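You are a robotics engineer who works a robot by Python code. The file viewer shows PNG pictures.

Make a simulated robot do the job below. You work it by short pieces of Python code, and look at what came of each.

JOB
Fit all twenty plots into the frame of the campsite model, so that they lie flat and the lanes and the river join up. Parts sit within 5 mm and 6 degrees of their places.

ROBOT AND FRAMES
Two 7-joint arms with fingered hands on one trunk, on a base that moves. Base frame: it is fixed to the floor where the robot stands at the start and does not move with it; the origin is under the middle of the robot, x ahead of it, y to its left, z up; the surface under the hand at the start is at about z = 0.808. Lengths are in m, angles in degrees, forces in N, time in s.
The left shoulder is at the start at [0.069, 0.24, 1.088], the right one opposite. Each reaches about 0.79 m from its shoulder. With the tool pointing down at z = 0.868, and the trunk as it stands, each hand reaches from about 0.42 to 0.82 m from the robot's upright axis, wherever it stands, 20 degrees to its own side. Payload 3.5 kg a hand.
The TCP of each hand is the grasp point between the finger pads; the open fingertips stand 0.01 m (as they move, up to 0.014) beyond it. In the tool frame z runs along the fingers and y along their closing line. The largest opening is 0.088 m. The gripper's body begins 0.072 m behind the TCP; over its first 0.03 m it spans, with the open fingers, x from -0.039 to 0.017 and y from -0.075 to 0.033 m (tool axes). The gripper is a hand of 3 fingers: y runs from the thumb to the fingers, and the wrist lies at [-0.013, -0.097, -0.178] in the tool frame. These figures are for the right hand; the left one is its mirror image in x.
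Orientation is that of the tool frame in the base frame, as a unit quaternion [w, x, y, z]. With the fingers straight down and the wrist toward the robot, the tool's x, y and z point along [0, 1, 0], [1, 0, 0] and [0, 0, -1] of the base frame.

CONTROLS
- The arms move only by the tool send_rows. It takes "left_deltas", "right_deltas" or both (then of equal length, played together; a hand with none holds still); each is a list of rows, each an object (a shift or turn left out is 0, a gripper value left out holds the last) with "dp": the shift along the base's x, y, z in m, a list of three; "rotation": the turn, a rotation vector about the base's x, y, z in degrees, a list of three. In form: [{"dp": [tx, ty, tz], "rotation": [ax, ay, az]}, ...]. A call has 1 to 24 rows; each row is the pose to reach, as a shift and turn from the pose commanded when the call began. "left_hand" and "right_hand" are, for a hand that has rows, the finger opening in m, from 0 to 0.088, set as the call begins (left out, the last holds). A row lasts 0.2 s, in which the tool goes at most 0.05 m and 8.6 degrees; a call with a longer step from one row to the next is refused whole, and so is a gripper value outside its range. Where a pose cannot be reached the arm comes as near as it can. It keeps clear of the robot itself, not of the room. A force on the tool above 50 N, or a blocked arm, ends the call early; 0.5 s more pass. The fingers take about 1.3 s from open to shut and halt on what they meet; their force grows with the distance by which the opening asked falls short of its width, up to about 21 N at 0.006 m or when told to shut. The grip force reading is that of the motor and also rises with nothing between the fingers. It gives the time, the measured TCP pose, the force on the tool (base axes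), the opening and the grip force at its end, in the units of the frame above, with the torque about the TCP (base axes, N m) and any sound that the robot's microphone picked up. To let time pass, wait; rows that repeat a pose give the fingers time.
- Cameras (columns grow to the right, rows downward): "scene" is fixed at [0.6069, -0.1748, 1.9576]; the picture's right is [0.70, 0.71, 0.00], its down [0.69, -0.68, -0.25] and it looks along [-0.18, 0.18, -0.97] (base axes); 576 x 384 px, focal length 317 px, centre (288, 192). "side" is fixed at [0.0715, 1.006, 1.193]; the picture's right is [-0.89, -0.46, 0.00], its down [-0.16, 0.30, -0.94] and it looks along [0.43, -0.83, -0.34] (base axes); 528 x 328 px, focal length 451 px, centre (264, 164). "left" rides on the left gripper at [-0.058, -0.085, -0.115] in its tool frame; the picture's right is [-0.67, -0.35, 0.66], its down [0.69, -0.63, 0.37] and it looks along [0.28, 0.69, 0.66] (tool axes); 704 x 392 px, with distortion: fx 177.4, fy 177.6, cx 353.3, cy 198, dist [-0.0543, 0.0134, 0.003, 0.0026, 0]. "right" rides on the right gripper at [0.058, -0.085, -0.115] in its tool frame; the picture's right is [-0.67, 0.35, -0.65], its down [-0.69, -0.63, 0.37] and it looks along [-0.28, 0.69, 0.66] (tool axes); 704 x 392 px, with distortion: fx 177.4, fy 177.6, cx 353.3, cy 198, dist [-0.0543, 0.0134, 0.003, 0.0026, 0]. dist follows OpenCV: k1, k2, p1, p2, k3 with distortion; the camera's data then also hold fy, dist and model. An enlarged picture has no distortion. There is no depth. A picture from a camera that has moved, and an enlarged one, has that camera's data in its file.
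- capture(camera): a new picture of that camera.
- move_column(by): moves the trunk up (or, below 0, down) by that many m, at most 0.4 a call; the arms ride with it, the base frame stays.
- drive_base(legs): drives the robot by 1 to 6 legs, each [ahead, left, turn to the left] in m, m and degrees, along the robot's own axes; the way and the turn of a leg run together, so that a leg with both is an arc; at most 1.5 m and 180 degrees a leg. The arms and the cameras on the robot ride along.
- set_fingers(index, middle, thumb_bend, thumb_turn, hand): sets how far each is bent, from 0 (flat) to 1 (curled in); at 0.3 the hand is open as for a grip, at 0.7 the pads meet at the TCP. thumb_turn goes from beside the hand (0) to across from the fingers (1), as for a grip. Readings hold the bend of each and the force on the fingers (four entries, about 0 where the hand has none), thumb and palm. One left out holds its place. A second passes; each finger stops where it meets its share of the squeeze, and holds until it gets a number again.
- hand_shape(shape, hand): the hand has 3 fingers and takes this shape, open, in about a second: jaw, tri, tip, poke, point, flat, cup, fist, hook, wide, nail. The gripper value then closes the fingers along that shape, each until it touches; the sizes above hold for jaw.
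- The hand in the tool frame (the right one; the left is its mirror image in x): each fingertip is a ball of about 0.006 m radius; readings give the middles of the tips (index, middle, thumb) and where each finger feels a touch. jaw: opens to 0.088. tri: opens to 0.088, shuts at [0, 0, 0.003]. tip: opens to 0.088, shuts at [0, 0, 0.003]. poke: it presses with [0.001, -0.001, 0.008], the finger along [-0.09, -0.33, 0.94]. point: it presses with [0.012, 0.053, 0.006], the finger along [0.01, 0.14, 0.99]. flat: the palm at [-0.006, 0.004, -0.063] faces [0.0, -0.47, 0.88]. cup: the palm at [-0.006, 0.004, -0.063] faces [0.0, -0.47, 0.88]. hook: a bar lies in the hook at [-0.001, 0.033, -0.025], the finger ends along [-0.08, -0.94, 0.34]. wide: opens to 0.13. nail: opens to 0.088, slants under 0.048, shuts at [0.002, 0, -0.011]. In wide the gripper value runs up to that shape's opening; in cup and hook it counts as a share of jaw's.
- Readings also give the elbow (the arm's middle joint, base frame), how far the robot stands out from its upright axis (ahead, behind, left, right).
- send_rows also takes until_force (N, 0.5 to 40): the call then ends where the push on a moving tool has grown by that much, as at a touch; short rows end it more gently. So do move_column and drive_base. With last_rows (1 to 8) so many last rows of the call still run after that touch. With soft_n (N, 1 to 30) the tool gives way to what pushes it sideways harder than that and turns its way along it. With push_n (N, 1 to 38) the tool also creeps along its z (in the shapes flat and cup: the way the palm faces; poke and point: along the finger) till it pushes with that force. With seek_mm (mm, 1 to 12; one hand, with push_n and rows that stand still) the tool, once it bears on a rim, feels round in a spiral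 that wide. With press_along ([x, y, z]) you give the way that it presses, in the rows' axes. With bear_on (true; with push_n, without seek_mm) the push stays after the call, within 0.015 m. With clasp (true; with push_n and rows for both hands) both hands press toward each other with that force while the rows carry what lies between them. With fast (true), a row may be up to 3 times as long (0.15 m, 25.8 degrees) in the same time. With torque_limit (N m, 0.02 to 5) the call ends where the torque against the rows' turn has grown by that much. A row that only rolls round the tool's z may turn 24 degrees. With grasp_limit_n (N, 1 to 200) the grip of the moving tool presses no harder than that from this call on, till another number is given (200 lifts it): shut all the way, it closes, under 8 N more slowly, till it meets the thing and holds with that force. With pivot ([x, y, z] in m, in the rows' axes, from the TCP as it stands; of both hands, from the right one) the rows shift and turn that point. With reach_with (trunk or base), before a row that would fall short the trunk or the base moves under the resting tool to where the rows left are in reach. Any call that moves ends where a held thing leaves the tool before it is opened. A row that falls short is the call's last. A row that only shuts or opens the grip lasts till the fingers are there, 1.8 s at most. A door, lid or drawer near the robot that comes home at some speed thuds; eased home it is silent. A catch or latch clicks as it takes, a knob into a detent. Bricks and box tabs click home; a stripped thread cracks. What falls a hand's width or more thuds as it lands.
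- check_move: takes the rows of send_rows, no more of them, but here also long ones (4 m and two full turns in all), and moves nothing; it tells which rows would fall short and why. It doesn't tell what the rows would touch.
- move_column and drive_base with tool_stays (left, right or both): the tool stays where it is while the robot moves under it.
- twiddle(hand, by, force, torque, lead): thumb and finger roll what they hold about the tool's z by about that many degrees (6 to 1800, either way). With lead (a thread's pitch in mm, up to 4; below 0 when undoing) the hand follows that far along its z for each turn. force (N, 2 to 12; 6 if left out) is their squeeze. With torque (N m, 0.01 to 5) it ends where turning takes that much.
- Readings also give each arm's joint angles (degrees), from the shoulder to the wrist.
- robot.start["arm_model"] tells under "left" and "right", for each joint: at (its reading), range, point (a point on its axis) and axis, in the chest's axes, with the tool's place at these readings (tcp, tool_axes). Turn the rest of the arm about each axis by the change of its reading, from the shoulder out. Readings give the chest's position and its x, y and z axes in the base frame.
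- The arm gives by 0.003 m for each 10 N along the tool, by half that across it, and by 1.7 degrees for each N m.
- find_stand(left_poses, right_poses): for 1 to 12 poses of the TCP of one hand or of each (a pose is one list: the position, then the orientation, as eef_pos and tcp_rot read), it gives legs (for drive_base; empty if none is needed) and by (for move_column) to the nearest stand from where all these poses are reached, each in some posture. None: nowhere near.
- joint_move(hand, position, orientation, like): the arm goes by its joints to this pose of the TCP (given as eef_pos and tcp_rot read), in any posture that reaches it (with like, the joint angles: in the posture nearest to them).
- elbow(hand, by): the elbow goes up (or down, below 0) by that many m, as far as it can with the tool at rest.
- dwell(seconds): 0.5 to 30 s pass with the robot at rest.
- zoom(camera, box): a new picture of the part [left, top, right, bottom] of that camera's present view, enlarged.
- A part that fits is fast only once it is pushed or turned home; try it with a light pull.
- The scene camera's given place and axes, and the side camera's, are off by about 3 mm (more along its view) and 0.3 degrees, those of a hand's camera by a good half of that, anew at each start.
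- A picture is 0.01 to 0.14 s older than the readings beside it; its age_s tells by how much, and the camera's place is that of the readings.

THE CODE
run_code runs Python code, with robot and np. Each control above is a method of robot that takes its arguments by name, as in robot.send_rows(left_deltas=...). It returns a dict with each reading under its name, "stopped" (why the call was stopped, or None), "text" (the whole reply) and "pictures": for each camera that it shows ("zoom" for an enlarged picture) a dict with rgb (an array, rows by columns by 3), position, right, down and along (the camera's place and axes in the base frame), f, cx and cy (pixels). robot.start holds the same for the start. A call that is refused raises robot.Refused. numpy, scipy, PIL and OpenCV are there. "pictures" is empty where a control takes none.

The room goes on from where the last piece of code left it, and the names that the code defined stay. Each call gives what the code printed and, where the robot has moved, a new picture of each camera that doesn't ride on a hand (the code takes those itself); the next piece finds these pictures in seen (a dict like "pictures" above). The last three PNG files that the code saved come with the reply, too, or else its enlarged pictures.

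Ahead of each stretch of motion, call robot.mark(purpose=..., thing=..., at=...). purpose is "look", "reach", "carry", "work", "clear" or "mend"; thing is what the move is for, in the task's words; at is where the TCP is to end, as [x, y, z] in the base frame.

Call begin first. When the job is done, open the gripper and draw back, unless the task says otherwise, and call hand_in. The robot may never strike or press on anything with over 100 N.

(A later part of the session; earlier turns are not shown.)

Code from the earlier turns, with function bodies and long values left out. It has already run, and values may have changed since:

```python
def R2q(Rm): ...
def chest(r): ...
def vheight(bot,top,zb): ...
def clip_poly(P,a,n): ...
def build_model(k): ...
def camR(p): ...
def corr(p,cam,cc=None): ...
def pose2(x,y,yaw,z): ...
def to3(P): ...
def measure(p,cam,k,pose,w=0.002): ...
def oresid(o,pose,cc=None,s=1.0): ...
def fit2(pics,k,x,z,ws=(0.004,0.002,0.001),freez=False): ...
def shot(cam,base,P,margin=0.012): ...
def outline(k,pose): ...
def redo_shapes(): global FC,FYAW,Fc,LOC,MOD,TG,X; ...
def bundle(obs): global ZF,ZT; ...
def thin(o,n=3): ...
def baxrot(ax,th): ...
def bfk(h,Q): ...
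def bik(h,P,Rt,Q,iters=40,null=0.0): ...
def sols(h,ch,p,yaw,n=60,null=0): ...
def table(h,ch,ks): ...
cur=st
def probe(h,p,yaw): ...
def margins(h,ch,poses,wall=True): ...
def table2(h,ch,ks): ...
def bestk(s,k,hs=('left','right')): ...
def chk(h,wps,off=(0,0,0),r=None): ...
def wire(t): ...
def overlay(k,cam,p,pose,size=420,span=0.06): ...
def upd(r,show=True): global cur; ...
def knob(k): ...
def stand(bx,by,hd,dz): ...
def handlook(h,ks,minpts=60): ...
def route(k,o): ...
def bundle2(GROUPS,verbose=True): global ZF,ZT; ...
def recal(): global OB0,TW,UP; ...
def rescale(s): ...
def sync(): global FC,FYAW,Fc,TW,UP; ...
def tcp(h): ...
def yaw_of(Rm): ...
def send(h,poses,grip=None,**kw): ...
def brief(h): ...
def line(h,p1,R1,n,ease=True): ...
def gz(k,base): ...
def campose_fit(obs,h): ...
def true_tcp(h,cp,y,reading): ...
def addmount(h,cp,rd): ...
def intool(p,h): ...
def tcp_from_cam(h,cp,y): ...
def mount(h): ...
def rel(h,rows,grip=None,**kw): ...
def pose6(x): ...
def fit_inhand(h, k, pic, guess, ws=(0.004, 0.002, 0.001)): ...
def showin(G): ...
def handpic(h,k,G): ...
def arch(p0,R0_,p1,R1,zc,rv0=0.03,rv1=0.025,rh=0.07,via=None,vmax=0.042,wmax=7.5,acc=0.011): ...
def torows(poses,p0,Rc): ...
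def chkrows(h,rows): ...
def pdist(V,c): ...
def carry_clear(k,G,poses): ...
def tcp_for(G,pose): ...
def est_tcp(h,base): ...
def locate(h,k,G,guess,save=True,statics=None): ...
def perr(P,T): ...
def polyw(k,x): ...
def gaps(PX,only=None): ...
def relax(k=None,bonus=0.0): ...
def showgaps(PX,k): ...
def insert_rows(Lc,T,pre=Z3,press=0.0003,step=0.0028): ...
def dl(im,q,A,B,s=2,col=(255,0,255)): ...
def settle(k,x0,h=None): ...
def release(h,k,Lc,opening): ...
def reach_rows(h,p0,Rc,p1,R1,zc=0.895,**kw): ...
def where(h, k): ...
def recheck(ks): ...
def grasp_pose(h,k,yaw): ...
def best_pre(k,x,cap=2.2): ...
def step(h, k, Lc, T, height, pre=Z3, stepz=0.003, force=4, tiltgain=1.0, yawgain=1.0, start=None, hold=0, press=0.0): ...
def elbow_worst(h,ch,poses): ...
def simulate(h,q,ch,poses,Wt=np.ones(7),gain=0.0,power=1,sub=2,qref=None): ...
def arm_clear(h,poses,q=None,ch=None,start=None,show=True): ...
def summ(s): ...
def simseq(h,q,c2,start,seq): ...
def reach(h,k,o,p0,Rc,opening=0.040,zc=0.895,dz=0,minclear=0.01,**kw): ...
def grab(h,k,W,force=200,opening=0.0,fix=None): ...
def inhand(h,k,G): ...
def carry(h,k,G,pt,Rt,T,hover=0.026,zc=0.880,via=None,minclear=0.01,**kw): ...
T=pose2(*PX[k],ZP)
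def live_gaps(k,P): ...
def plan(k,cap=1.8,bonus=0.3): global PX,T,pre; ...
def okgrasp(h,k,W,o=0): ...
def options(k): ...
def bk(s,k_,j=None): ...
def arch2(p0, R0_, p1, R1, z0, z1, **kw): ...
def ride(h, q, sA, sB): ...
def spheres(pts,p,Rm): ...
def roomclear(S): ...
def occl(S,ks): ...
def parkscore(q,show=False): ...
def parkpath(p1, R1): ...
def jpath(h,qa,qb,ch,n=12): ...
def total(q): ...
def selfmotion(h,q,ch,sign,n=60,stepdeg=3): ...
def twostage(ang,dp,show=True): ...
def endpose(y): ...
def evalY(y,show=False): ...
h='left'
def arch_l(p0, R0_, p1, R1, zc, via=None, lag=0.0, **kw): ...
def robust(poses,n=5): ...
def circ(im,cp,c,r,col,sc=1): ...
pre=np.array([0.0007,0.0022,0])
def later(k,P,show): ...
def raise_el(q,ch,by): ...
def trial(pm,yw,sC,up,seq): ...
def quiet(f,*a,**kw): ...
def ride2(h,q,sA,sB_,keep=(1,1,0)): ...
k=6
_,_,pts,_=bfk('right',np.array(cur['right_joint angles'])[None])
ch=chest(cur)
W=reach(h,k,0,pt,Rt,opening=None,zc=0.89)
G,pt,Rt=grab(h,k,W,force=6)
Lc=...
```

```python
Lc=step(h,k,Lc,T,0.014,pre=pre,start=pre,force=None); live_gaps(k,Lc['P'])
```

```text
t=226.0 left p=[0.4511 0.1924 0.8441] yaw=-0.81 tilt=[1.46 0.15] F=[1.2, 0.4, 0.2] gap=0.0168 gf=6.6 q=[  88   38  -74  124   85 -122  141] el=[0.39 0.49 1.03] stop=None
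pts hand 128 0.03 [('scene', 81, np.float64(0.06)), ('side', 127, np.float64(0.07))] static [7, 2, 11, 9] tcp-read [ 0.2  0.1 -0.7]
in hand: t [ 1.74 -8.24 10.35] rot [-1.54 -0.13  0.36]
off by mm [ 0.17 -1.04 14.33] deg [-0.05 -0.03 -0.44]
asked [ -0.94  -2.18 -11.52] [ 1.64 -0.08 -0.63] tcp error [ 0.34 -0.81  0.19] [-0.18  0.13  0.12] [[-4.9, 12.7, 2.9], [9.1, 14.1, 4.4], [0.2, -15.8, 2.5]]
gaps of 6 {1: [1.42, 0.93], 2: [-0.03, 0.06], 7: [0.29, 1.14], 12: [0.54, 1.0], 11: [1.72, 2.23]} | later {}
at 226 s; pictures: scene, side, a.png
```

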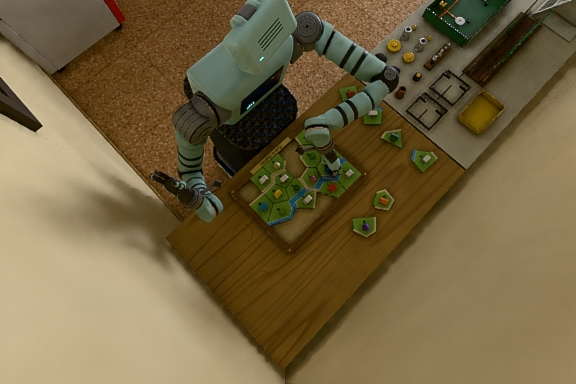

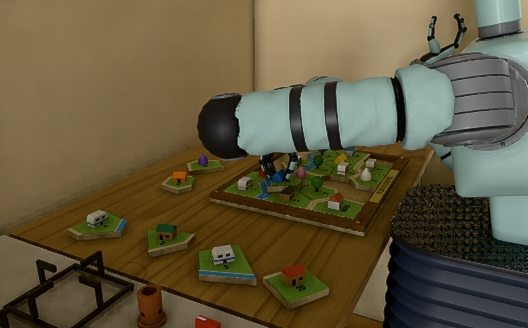

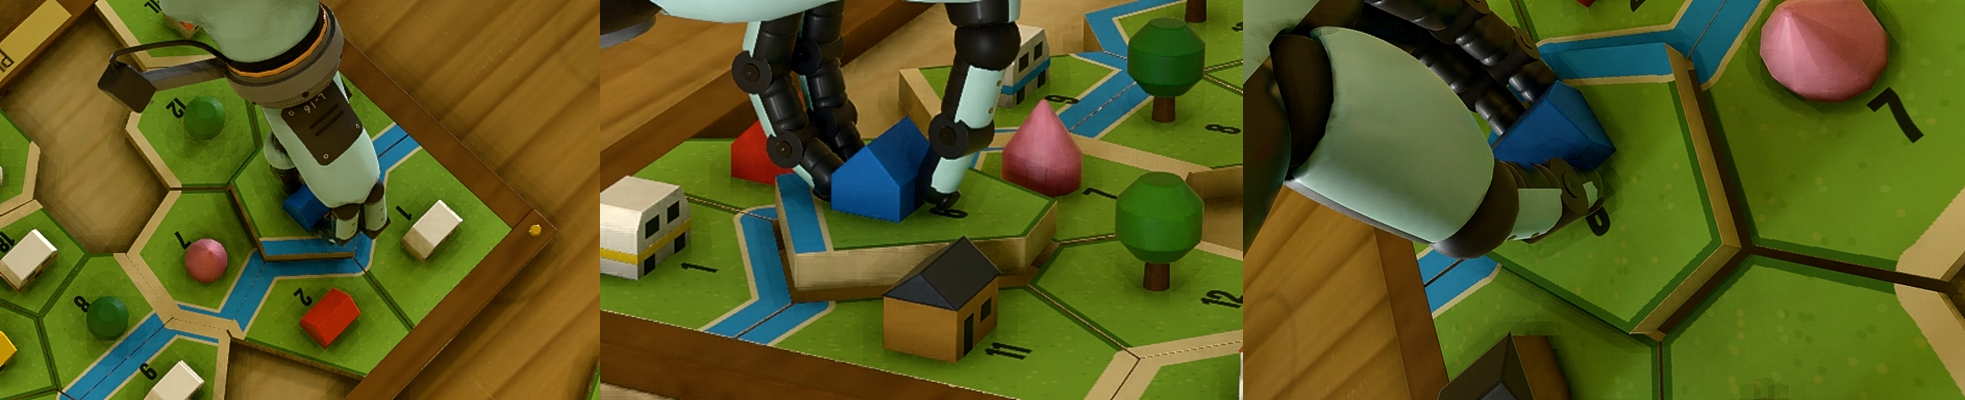

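```python
Lc=step(h,k,Lc,T,0.0,pre=np.array([0,-0.0002,0]),start=np.array([0,-0.0002,0]),stepz=0.0025,tiltgain=0); live_gaps(k,Lc['P'])
```

```text
t=227.5 left p=[0.4507 0.194  0.8313] yaw=-0.32 tilt=[1.38 0.24] F=[0.4, -0.1, -0.2] gap=0.0168 gf=5.6 q=[  86   38  -75  123   83 -121  141] el=[0.39 0.49 1.02] stop=None
pts hand 127 0.04 [('scene', 80, np.float64(0.08)), ('side', 98, np.float64(0.07))] static [2, 11, 9] tcp-read [ 0.9 -0.1 -1.1]
in hand: t [ 1.84 -8.19 10.28] rot [-1.43 -0.34  0.4 ]
off by mm [-0.04  0.17  0.73] deg [ 0.04 -0.15  0.07]
asked [ -0.15   0.9  -14.33] [0.   0.   0.44] tcp error [-0.08  0.28  0.64] [-0.03  0.08  0.03] [[-4.9, 12.7, 2.9], [9.1, 14.1, 4.4], [0.2, -15.8, 2.5]]
gaps of 6 {1: [0.68, 0.74], 2: [0.71, 1.27], 7: [1.58, 1.98], 12: [0.65, 0.84], 11: [0.89, 0.8]} | later {}
at 228 s; pictures: scene, side, a.png
```

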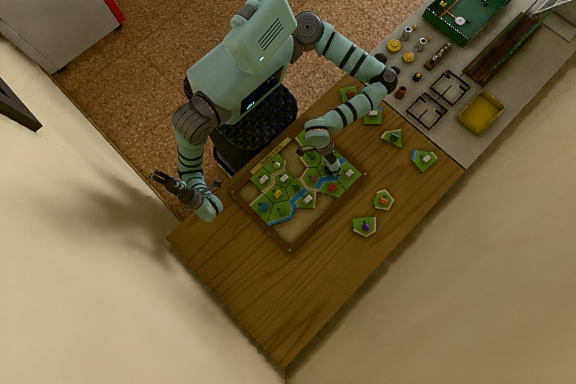

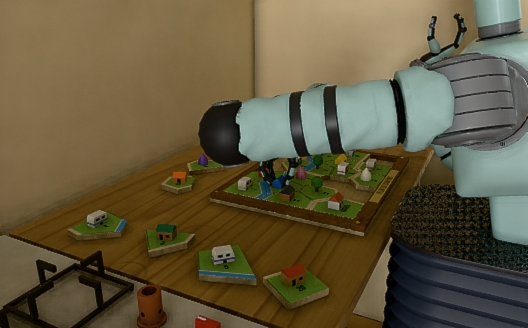

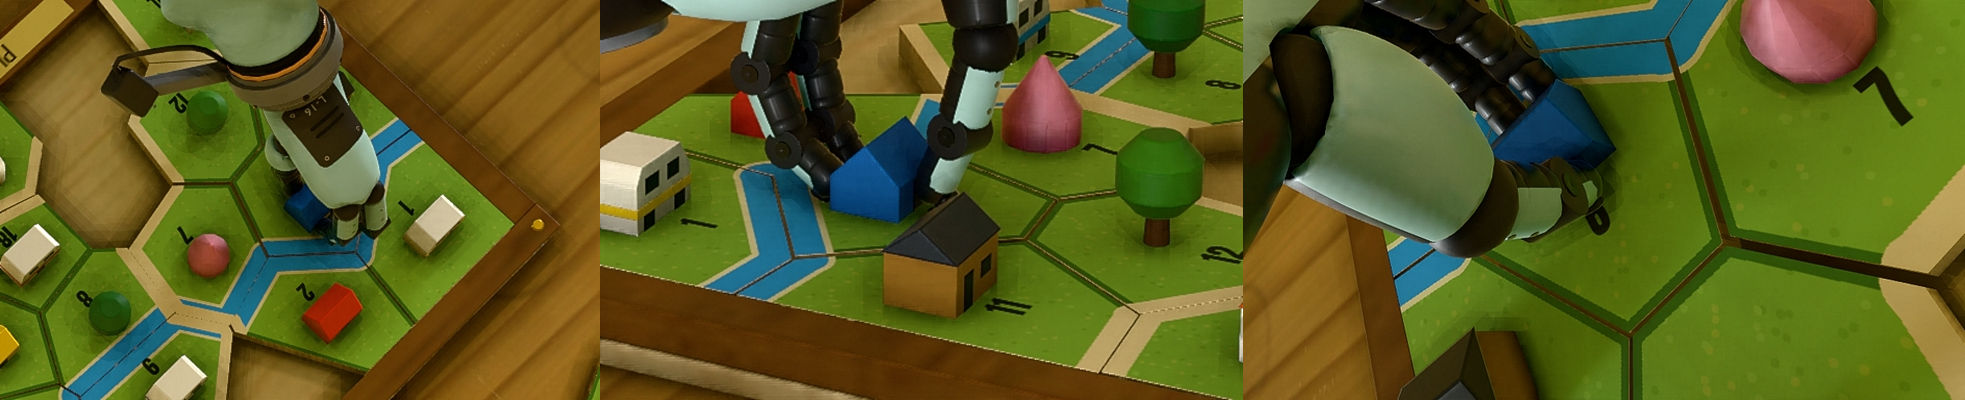

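```python
release(h,k,Lc,0.040)
k=3
W=reach(h,k,0,Lc['pt'],Lc['Rt'],opening=None)
if W: print(okgrasp(h,k,W)); recheck([6,2,9,7,10])
```

```text
t=228.8 left p=[0.451  0.194  0.8308] yaw=-0.32 tilt=[1.38 0.24] F=[-0.2, -0.3, 0.3] gap=0.0386 gf=0.1 q=[  86   38  -75  123   82 -121  141] el=[0.39 0.49 1.02] stop=None
shift on release [ 0.12 -0.49  0.61] 84 0.05 off target [ 0.08 -0.32  0.69]
gaps of 6 {1: [0.6, 1.31], 2: [0.05, 1.16], 7: [1.4, 1.24], 12: [0.89, 0.76], 11: [1.64, 0.83]} | later {}
arm: table 0.142 wall 0.576 knobs 0.111 joints 14 end [ 50  71 -34  91 129 -79 -31] [0.24 0.66 1.  ]
t=233.3 left p=[0.5291 0.4713 0.8239] yaw=-72.75 tilt=[0.1  0.13] F=[-0.7, -0.5, -0.4] gap=0.0387 gf=0.1 q=[ 49  71 -33  92 128 -80 -30] el=[0.24 0.66 1.  ] stop=None
seen [(3, 107), (4, 203), (1, 229)] knob foot in tool [ 3.  -1.4 11.2] yaw diff 0.17
tcp off plan [-1.03 -0.19 -0.26]
True
6 moved [ 0.01 -0.03 -0.02] 188 0.07  off nominal [ 0.01 -0.13  0.56]
2 moved [-0.01 -0.01  0.02] 220 0.09  off nominal [-0.11  0.19 -0.55]
9 moved [ 0.    0.   -0.02] 185 0.06  off nominal [-0.06 -0.48  0.5 ]
7 moved [-0. -0. -0.] 181 0.05  off nominal [ 0.78 -0.77  0.63]
10 moved [0. 0. 0.] 235 0.06  off nominal [-0.59 -0.26  0.33]
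at 233 s; pictures: scene, side, b.png
```

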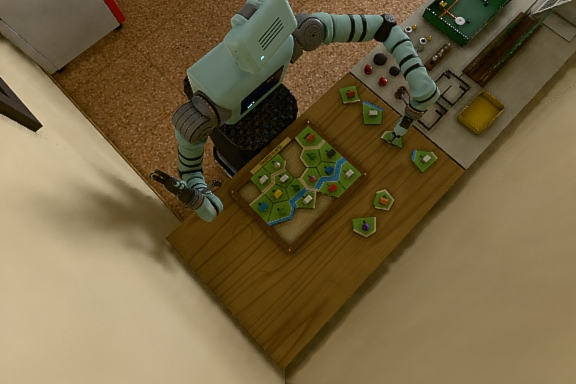

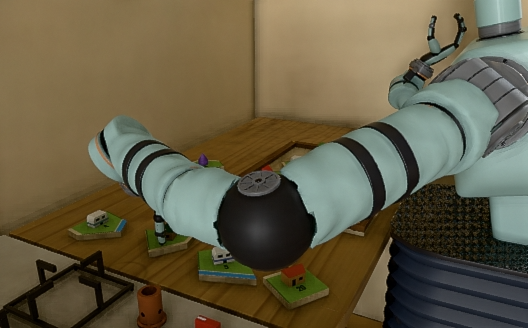

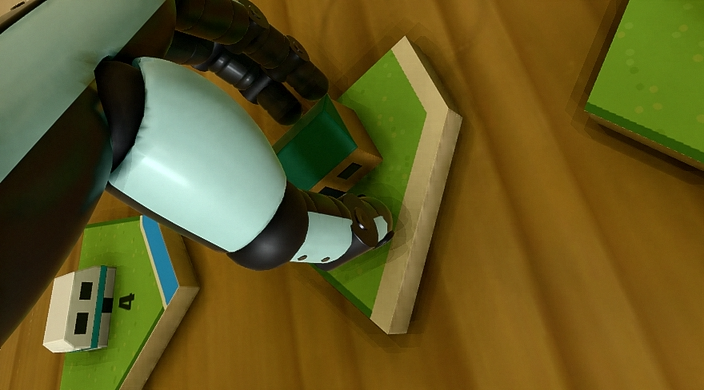

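```python
plan(k); G,pt,Rt=grab(h,k,W,force=6)
if cur[h+'_finger forces'][4]>1.5: Lc=carry(h,k,G,pt,Rt,(T[0],T[1]+pre),hover=0.026)
```

```text
gaps of 3 {2: [0.65, 1.18], 9: [0.57, 1.06], -1: [0.66, 0.71]} | later {4: [1.9, 1.98]}
pre [0. 0. 0.] clearance 0.57
t=234.8 left p=[0.5291 0.4714 0.8238] yaw=-72.75 tilt=[-0.02  0.11] F=[0.0, 0.5, 1.4] gap=0.0158 gf=5.7 q=[ 49  71 -33  92 128 -80 -30] el=[0.24 0.66 1.  ] stop=None
[[-0.0047, 0.0144, 0.0035], [0.0096, 0.0131, 0.0032], [0.001, -0.0161, 0.0043]] [[-0.0061, 0.0095, 0.004], [0.0102, 0.0102, 0.0023], [-0.0003, -0.0121, 0.0027]] [4.0, 2.9, 0.0, 0.0, 7.0, 0.0]
in hand: t [ 3.05 -7.39 11.23] rot [-0.05  0.07 -0.17]
in hand: t [ 3.08 -8.14 11.18] rot [ 0.06 -0.01  0.63]
137 0.02
16 rows, clearance (np.float64(0.0081), 2) OK
arm: table 0.144 wall 0.478 knobs 0.110 joints 28 end [  91   20  -73   92   76 -108  124] [0.4  0.39 1.02]
t=239.0 left p=[0.5252 0.091  0.8569] yaw=-0.65 tilt=[ 0.08 -0.08] F=[0.3, 0.1, -0.7] gap=0.016 gf=6.8 q=[  94   21  -71   94   80 -111  125] el=[0.4  0.39 1.03] stop=None
pts hand 137 0.04 [('scene', 88, np.float64(0.06)), ('side', 157, np.float64(0.05))] static [9, 2] tcp-read [ 0.9 -0.7 -0.5]
in hand: t [ 2.95 -8.12 11.29] rot [-0.77 -0.17  0.51]
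off by mm [ 1.64 -1.14 25.7 ] deg [-0.51 -0.25 -0.27]
tcp off plan [ 1.59 -1.1  -0.2 ] [[-5.2, 14.1, 3.0], [9.6, 13.1, 3.2], [1.0, -16.1, 4.3]] [4.3, 3.2, 0.1, 0.0, 7.4, 0.1]
at 239 s; pictures: scene, side, b.png, a.png
```

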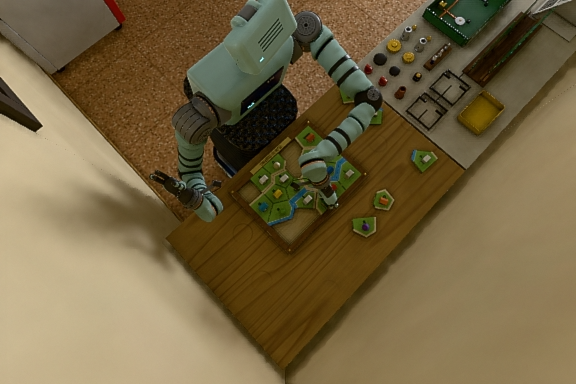

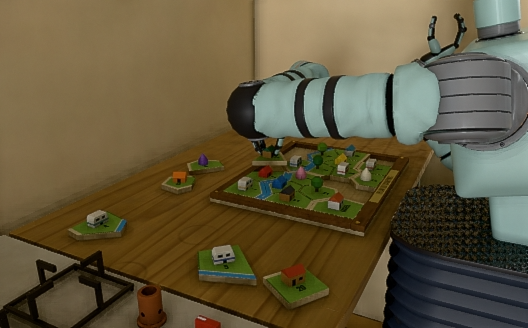

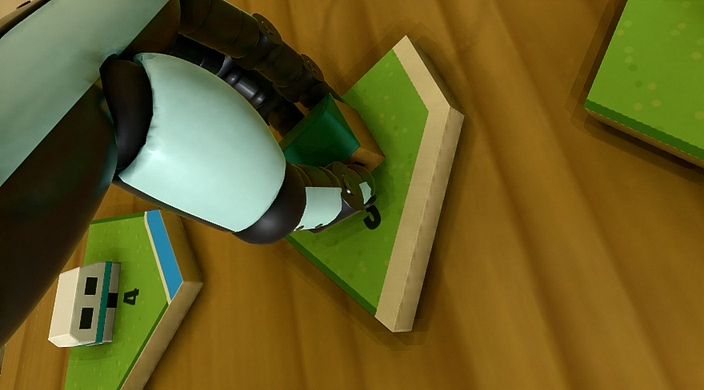

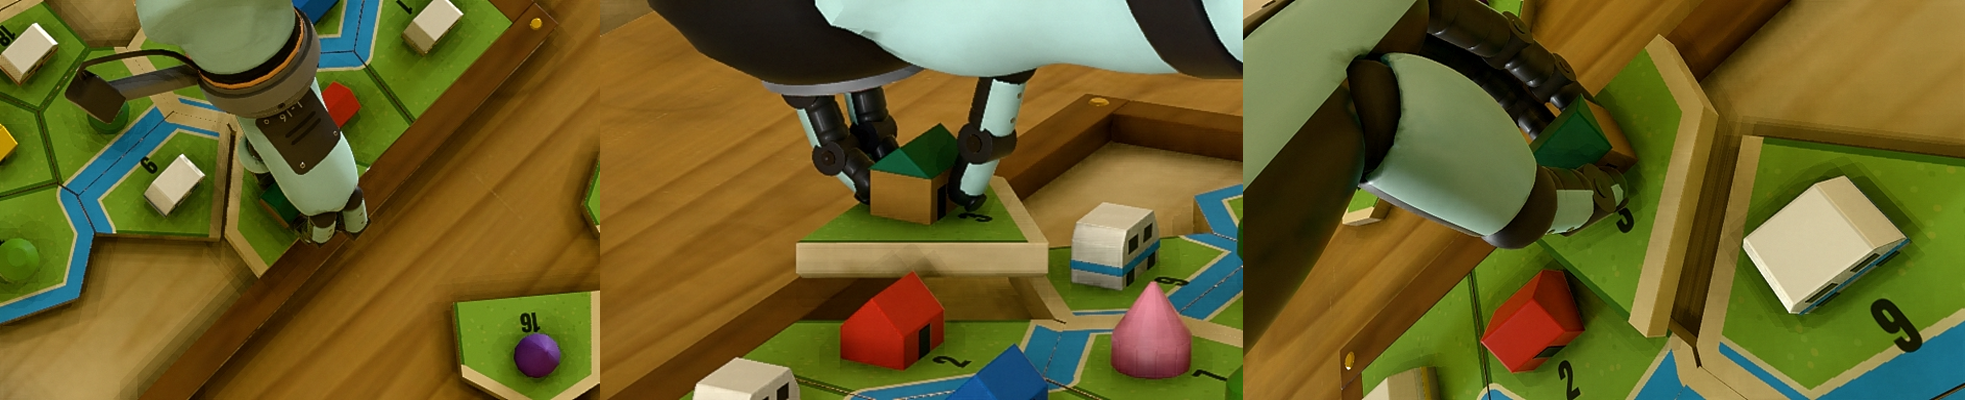

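```python
Lc=step(h,k,Lc,T,0.014,pre=pre,start=pre,force=None); live_gaps(k,Lc['P'])
```

```text
t=240.2 left p=[0.5255 0.0927 0.8451] yaw=-0.24 tilt=[0.32 0.32] F=[-0.6, 0.3, 0.1] gap=0.015 gf=6.1 q=[  92   21  -72   93   79 -111  125] el=[0.4  0.39 1.02] stop=None
pts hand 136 0.02 [('scene', 90, np.float64(0.07)), ('side', 148, np.float64(0.05))] static [9, 2] tcp-read [ 0.5  0.7 -0.6]
in hand: t [ 3.09 -8.14 11.43] rot [-0.75 -0.83  0.17]
off by mm [ 0.31  1.07 13.74] deg [-0.35 -0.5  -0.11]
asked [ -1.57   1.08 -11.76] [0.51 0.25 0.27] tcp error [ 0.37  1.04 -0.12] [-0.38  0.16  0.23] [[-5.2, 14.1, 3.0], [9.6, 13.1, 3.2], [1.0, -16.1, 4.3]]
gaps of 3 {2: [0.02, 0.39], 9: [1.44, 2.06], -1: [0.17, 0.4]} | later {}
at 240 s; pictures: scene, side, a.png
```

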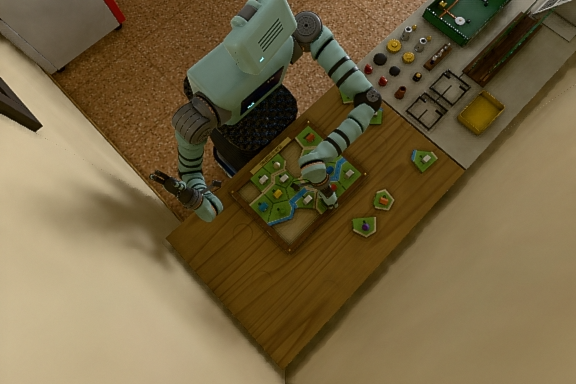

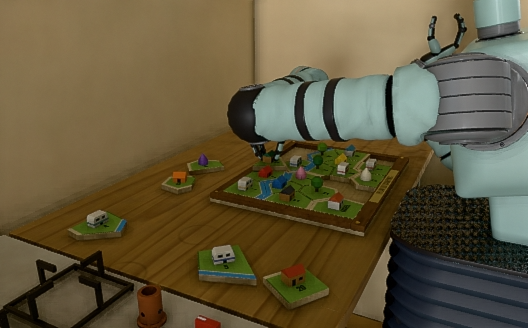

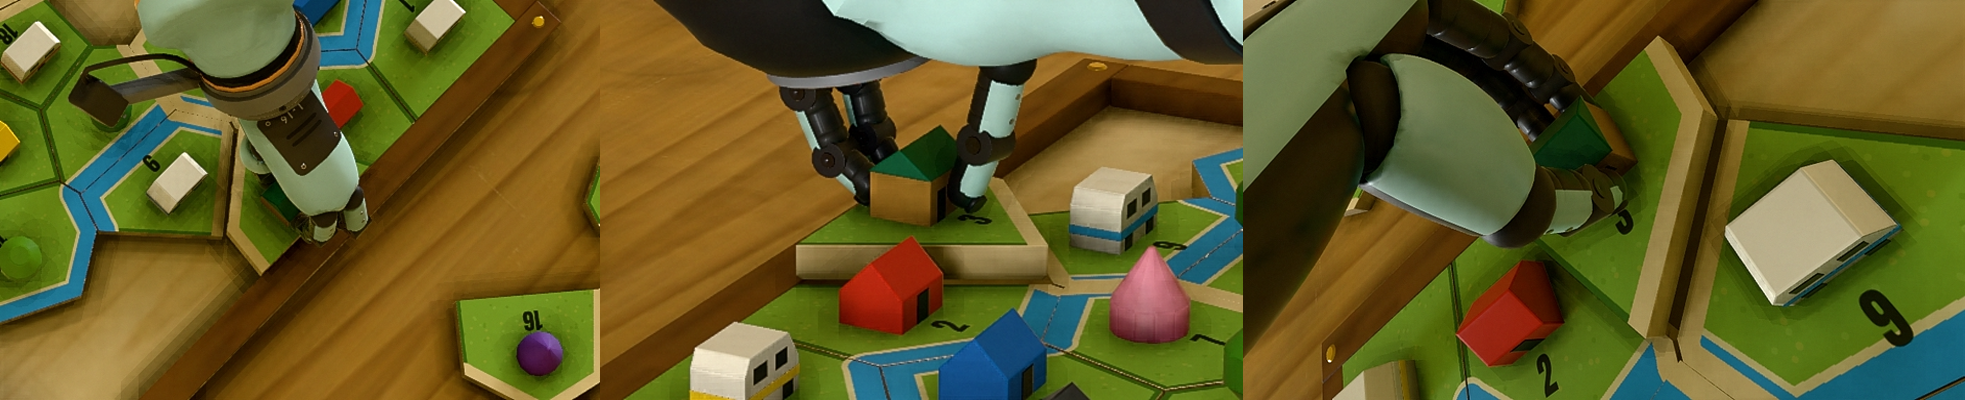

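```python
o_=np.array([0,0.0003,0]); Lc=step(h,k,Lc,T,0.0,pre=o_,start=o_,stepz=0.0025,tiltgain=0); live_gaps(k,Lc['P'])
```

```text
t=241.9 left p=[0.5231 0.0919 0.8315] yaw=-0.24 tilt=[0.41 0.4 ] F=[0.7, 1.1, 0.9] gap=0.0149 gf=6.0 q=[  91   20  -73   93   77 -110  125] el=[0.4  0.39 1.02] stop=None
pts hand 134 0.03 [('scene', 90, np.float64(0.09)), ('side', 124, np.float64(0.04))] static [9, 2] tcp-read [ 1.4  0.4 -0.7]
in hand: t [ 3.29 -8.25 11.02] rot [-0.67 -0.56 -0.02]
off by mm [-0.58  0.78  0.23] deg [-0.22 -0.21 -0.33]
asked [ -0.3   -0.75 -13.74] [0.   0.   0.11] tcp error [-0.48  0.25 -0.18] [ 0.06  0.02 -0.14] [[-5.2, 14.1, 3.0], [9.6, 13.1, 3.2], [1.0, -16.1, 4.3]]
gaps of 3 {2: [-0.01, 0.06], 9: [0.44, 1.3], -1: [0.92, 1.51]} | later {}
at 242 s; pictures: scene, side, a.png
```

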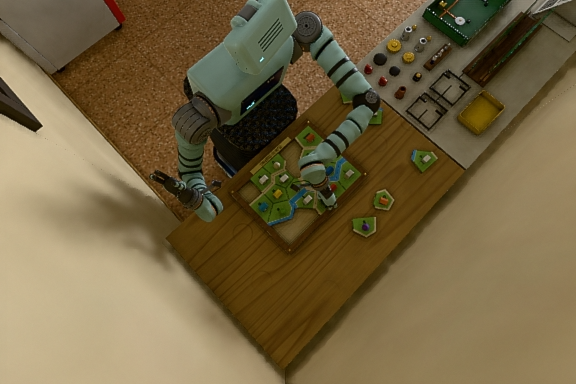

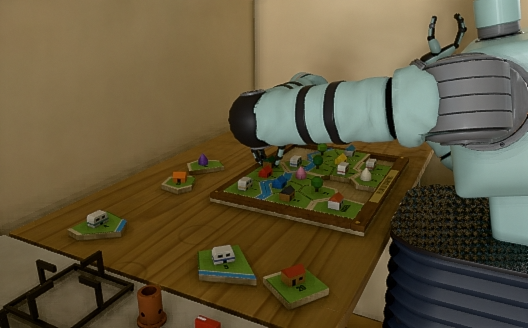

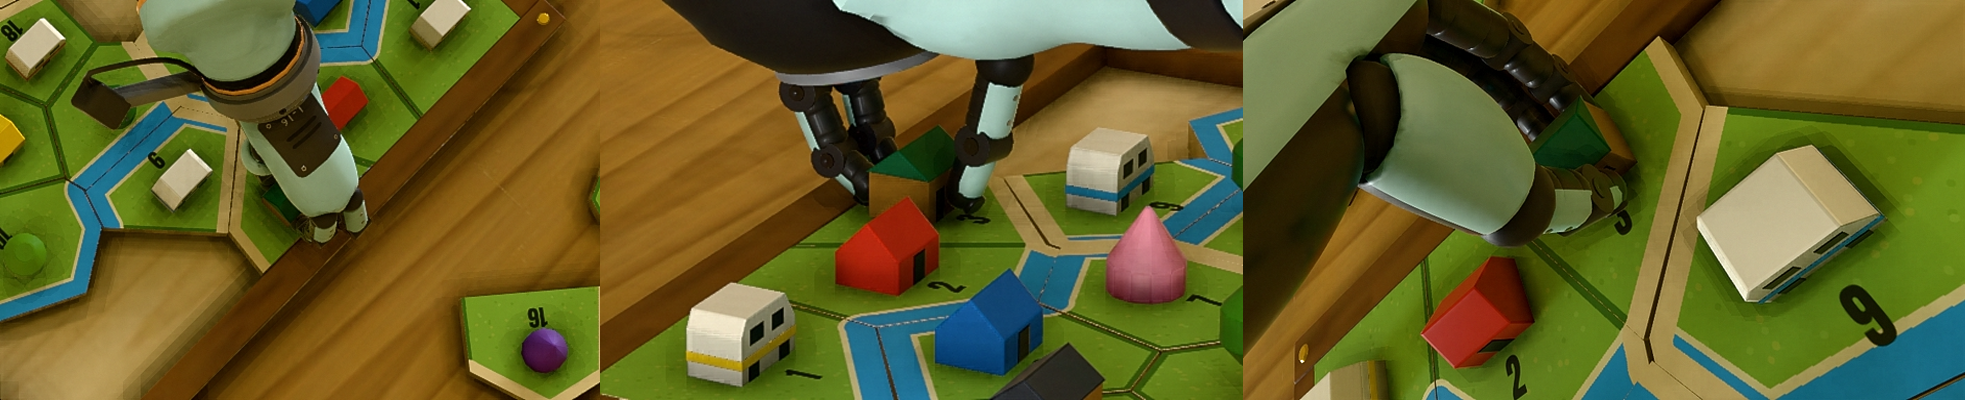

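```python
release(h,k,Lc,0.039)
k=4
W=reach(h,k,0,Lc['pt'],Lc['Rt'],opening=None)
if W: print(okgrasp(h,k,W)); recheck([3,2,9,10])
```

```text
t=243.2 left p=[0.5232 0.0918 0.8311] yaw=-0.24 tilt=[0.41 0.4 ] F=[0.5, -0.5, -0.5] gap=0.0381 gf=0.0 q=[  91   20  -73   93   77 -110  125] el=[0.4  0.39 1.02] stop=None
shift on release [-0.09  0.1  -0.02] 82 0.09 off target [-0.67  0.88 -0.35]
gaps of 3 {2: [-0.17, -0.13], 9: [0.42, 1.31], -1: [1.03, 1.64]} | later {}
arm: table 0.150 wall 0.477 knobs 0.116 joints 41 end [ 68  61 -50  77  79 -66  47] [0.31 0.61 1.01]
t=247.6 left p=[0.6769 0.4861 0.8251] yaw=-3.89 tilt=[0.08 0.08] F=[-0.1, 1.1, 0.4] gap=0.0388 gf=0.0 q=[ 68  61 -49  78  79 -66  47] el=[0.31 0.62 1.01] stop=None
seen [(4, 174)] knob foot in tool [ 2.2 -2.4 13.4] yaw diff -0.04
tcp off plan [ 0.9  -0.28 -0.05]
True
3 moved [ 0.02 -0.02  0.09] 220 0.08  off nominal [-0.99  0.97 -0.28]
2 moved [-0.11  0.31 -0.03] 220 0.1  off nominal [-0.23  0.5  -0.58]
9 moved [ 0.   -0.    0.01] 185 0.06  off nominal [-0.06 -0.48  0.5 ]
10 moved [ 0.   -0.   -0.01] 235 0.06  off nominal [-0.59 -0.27  0.32]
at 248 s; pictures: scene, side, b.png
```

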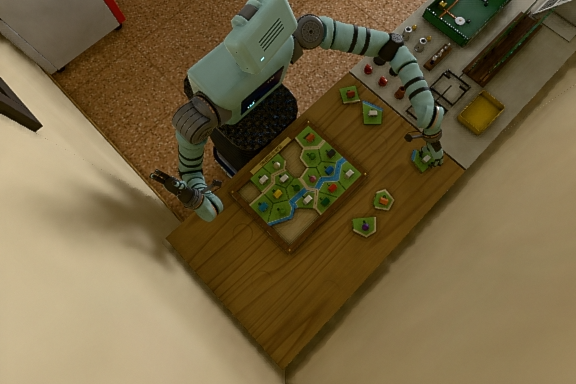

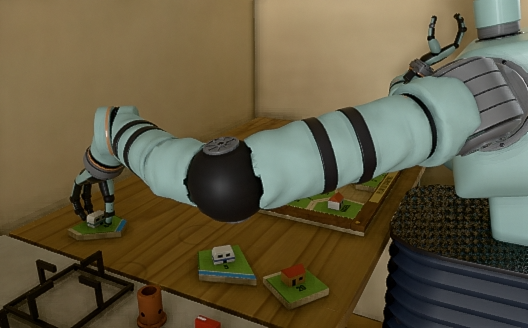

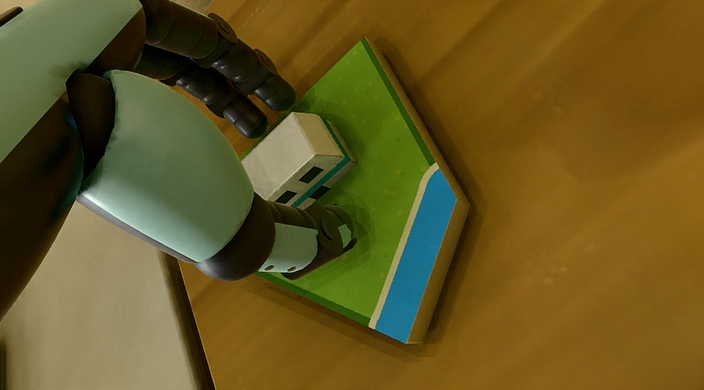

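```python
plan(k); G,pt,Rt=grab(h,k,W,force=6)
if cur[h+'_finger forces'][4]>1.5: Lc=carry(h,k,G,pt,Rt,(T[0],T[1]+pre),hover=0.026,zc=0.884)
```

```text
gaps of 4 {3: [2.26, 2.51], 10: [1.16, 1.13], 9: [0.26, 0.74], -1: [0.71, 0.33]} | later {5: [0.99, 0.71]}
pre [-0.25 -0.75  0.  ] clearance 0.52
t=249.3 left p=[0.6768 0.4864 0.8252] yaw=-3.89 tilt=[0.08 0.08] F=[-0.2, 0.3, -0.4] gap=0.0116 gf=6.2 q=[ 68  61 -49  78  79 -66  47] el=[0.31 0.62 1.01] stop=None
[[-0.005, 0.0097, 0.0045], [0.0087, 0.0096, 0.0047], [0.0, -0.0173, 0.0022]] [[-0.0045, 0.0064, 0.0045], [0.0089, 0.0063, 0.004], [0.0, -0.0122, 0.0033]] [4.0, 2.4, 0.0, 0.0, 6.1, 0.2]
in hand: t [ 2.19 -8.44 13.44] rot [-0.08  0.08  0.04]
in hand: t [  2.03 -10.34  13.33] rot [ 0.09  0.29 -0.43]
172 0.03
19 rows, clearance (np.float64(0.0111), 9) OK
arm: table 0.153 wall 0.389 knobs 0.111 joints 27 end [  97    4  -73   73   76 -107  124] [0.38 0.3  1.03]
t=253.7 left p=[0.5165 0.0026 0.8587] yaw=0.65 tilt=[ 0.   -0.32] F=[0.7, -0.7, -0.7] gap=0.0125 gf=5.5 q=[  99    4  -71   74   79 -110  124] el=[0.38 0.3  1.03] stop=None
pts hand 169 0.05 [('scene', 128, np.float64(0.08)), ('side', 169, np.float64(0.13))] static [10, 9, 3] tcp-read [ 0.9 -0.7 -0.9]
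in hand: t [  0.57 -10.64  12.95] rot [-2.02  1.26  2.97]
off by mm [-0.95 -1.98 26.1 ] deg [-2.03  0.64  3.26]
tcp off plan [-0.74 -0.56 -0.21] [[-5.0, 9.7, 4.5], [8.7, 9.6, 4.7], [-1.8, -15.0, 1.7]] [4.2, 2.3, 0.1, 0.0, 6.6, 0.0]
at 254 s; pictures: scene, side, b.png, a.png
```

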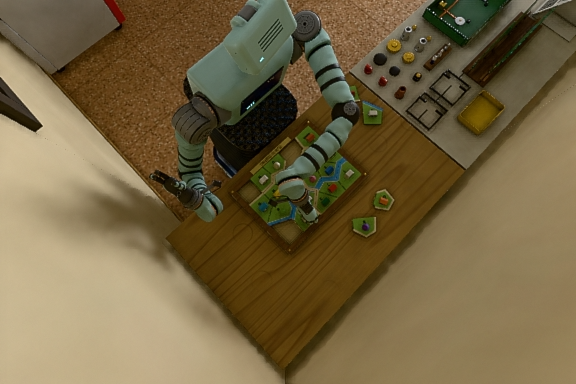

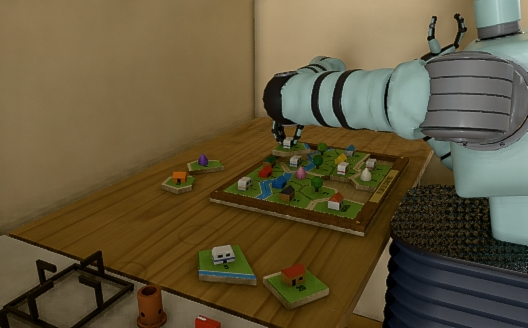

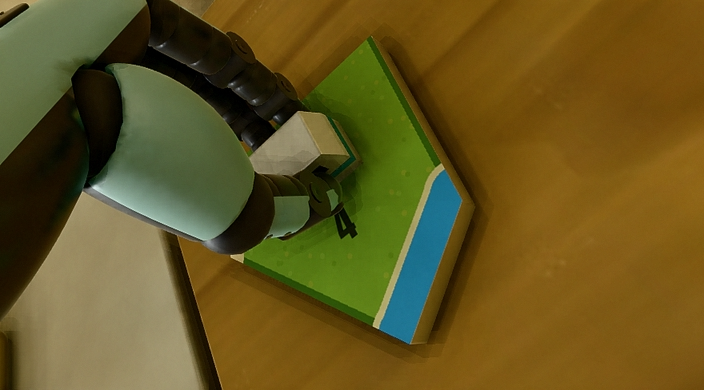

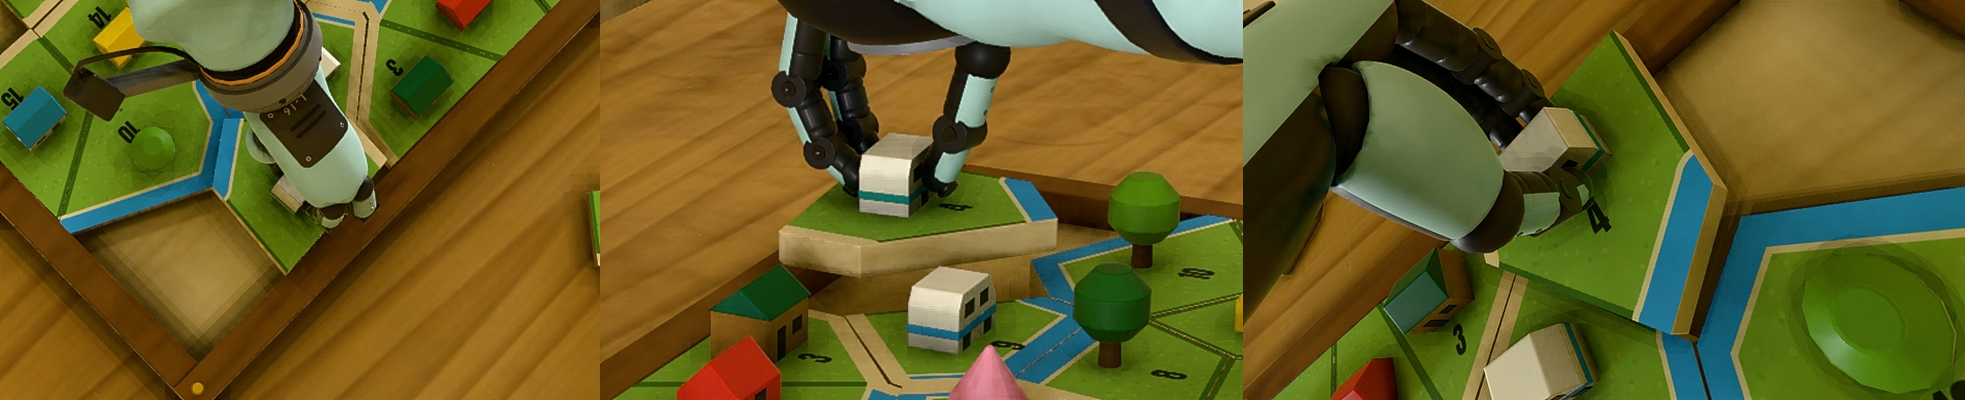

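```python
Lc=step(h,k,Lc,T,0.0145,pre=pre,start=pre,force=None); live_gaps(k,Lc['P'])
```

```text
t=255.7 left p=[0.5178 0.0044 0.8472] yaw=-2.61 tilt=[ 1.84 -1.1 ] F=[0.7, -0.3, -1.2] gap=0.0121 gf=6.0 q=[  98    4  -72   75   76 -108  121] el=[0.38 0.3  1.03] stop=None
pts hand 172 0.05 [('scene', 140, np.float64(0.07)), ('side', 166, np.float64(0.07))] static [10, 9, 3] tcp-read [ 0.7 -0.7 -0.8]
in hand: t [  0.59 -10.65  13.06] rot [-2.11  0.59  1.95]
off by mm [-0.88  0.04 13.92] deg [-0.3  -0.59 -0.88]
asked [  0.74   0.92 -11.52] [ 2.03 -0.64 -3.26] tcp error [-0.6   0.84 -0.49] [-0.21  0.06  0.15] [[-6.4, 10.1, 2.0], [8.7, 9.6, 4.7], [-1.8, -15.0, 1.7]]
gaps of 4 {3: [2.79, 2.55], 10: [0.28, 0.86], 9: [-0.86, 0.74], -1: [0.83, 1.79]} | later {}
at 256 s; pictures: scene, side, a.png
```

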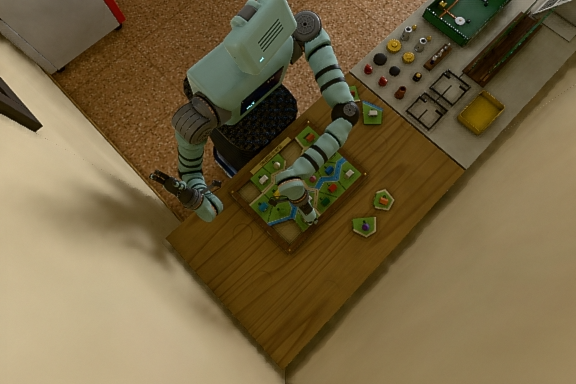

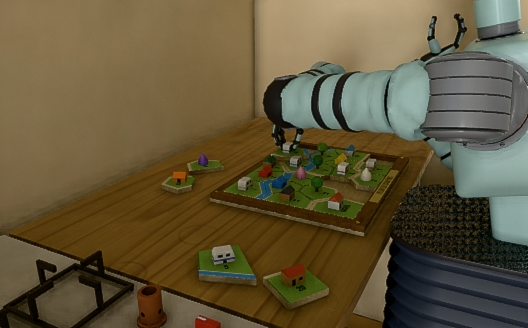

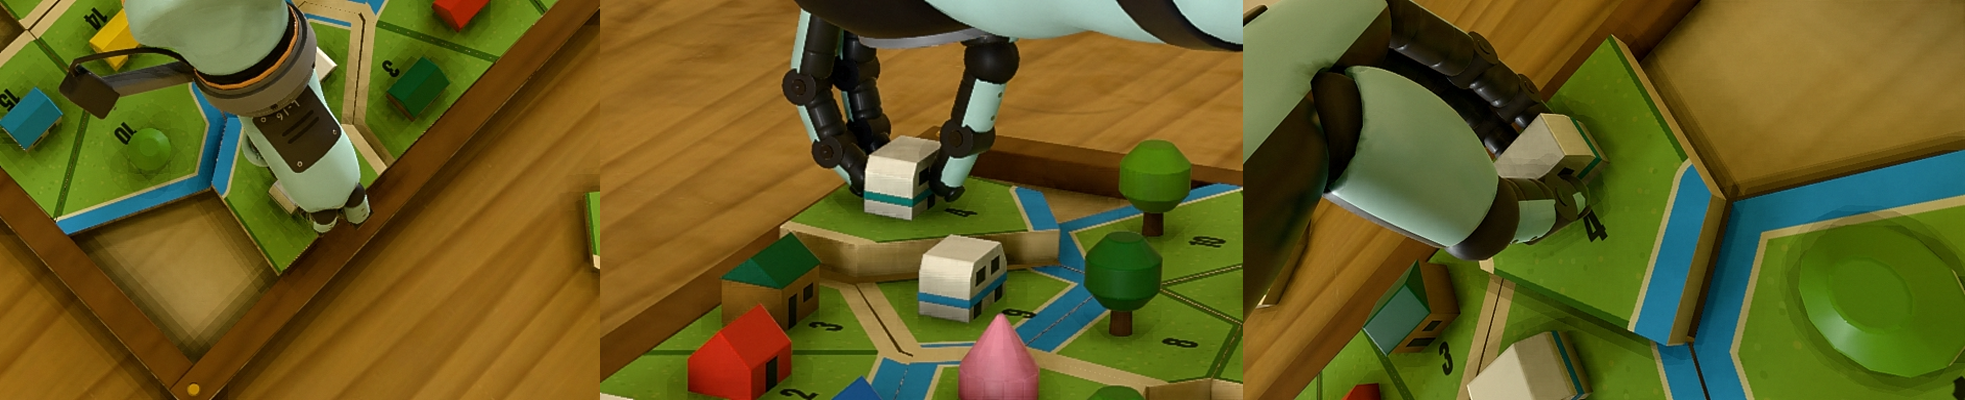

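```python
Lc=step(h,k,Lc,T,0.0,pre=np.array([0,-0.0003,0]),start=np.array([-0.0001,-0.0008,0]),hold=1,stepz=0.0025,tiltgain=0); live_gaps(k,Lc['P'])
```

```text
t=257.6 left p=[0.5181 0.0022 0.8339] yaw=-1.80 tilt=[ 1.85 -1.08] F=[-0.3, 0.3, -0.5] gap=0.0121 gf=6.1 q=[  96    3  -73   73   75 -107  121] el=[0.38 0.3  1.02] stop=None
pts hand 168 0.05 [('scene', 142, np.float64(0.07)), ('side', 109, np.float64(0.08))] static [10, 9, 3] tcp-read [ 0.7 -0.3 -1.1]
in hand: t [  0.62 -10.64  13.07] rot [-2.32  0.71  1.72]
off by mm [-0.17 -1.25  0.44] deg [-0.36 -0.27 -0.26]
asked [  0.91  -0.18 -13.92] [0.   0.   0.88] tcp error [-0.14 -1.01  0.42] [ 0.14  0.2  -0.03] [[-6.4, 10.1, 2.0], [8.7, 9.6, 4.7], [-0.6, -15.9, 2.3]]
gaps of 4 {3: [3.7, 3.8], 10: [0.3, 0.45], 9: [0.97, 1.77], -1: [0.64, 0.65]} | later {}
at 258 s; pictures: scene, side, a.png
```

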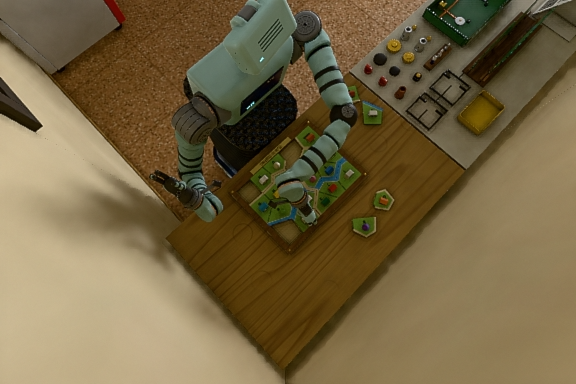

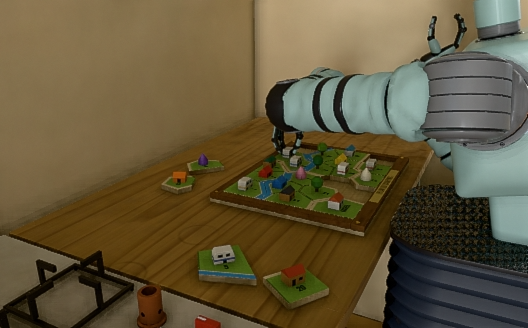

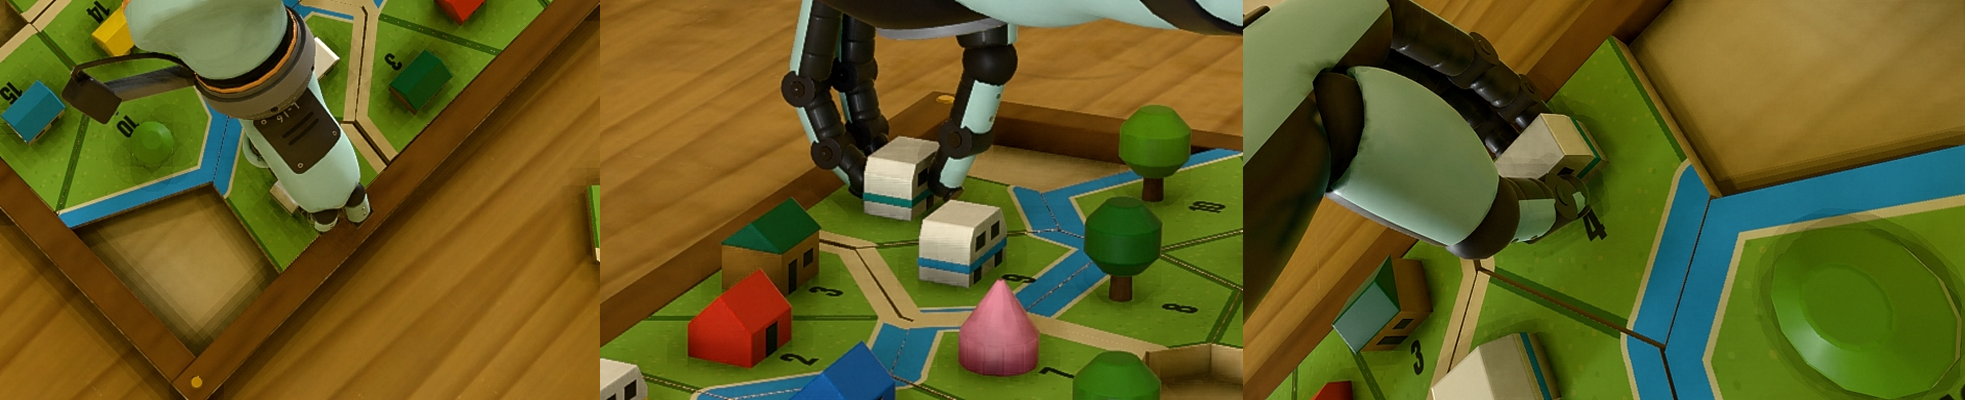

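```python
later(k,Lc['P'],[5])
Lc=step(h,k,Lc,T,0.0003,force=None,tiltgain=0); live_gaps(k,Lc['P']); later(k,Lc['P'],[5])
```

```text
gaps of 5 {4: [0.29, 0.14], 10: [0.56, 1.01], -1: [1.17, 1.63, 0.2, 0.17]} | later {}
t=258.0 left p=[0.5188 0.0047 0.8339] yaw=-1.80 tilt=[ 1.85 -1.08] F=[0.0, -0.6, -0.2] gap=0.0121 gf=6.7 q=[  96    4  -73   73   75 -107  121] el=[0.38 0.3  1.02] stop=None
pts hand 170 0.04 [('scene', 141, np.float64(0.05)), ('side', 111, np.float64(0.08))] static [10, 9, 3] tcp-read [ 0.4 -0.6 -0.6]
in hand: t [  0.62 -10.64  13.08] rot [-2.29  0.83  1.82]
off by mm [0.29 0.28 0.55] deg [-0.38 -0.14 -0.12]
asked [ 0.18  1.3  -0.14] [0.   0.   0.26] tcp error [0.29 0.25 0.26] [-0.06 -0.   -0.22] [[-6.4, 10.1, 2.0], [8.7, 9.6, 4.7], [-0.6, -15.9, 2.3]]
gaps of 4 {3: [2.07, 2.25], 10: [1.5, 1.56], 9: [0.22, 0.86], -1: [0.31, 0.11]} | later {}
gaps of 5 {4: [1.06, 0.95], 10: [0.8, 0.98], -1: [0.84, 1.09, 1.06, 0.72]} | later {}
at 258 s; pictures: scene, side, a.png
```

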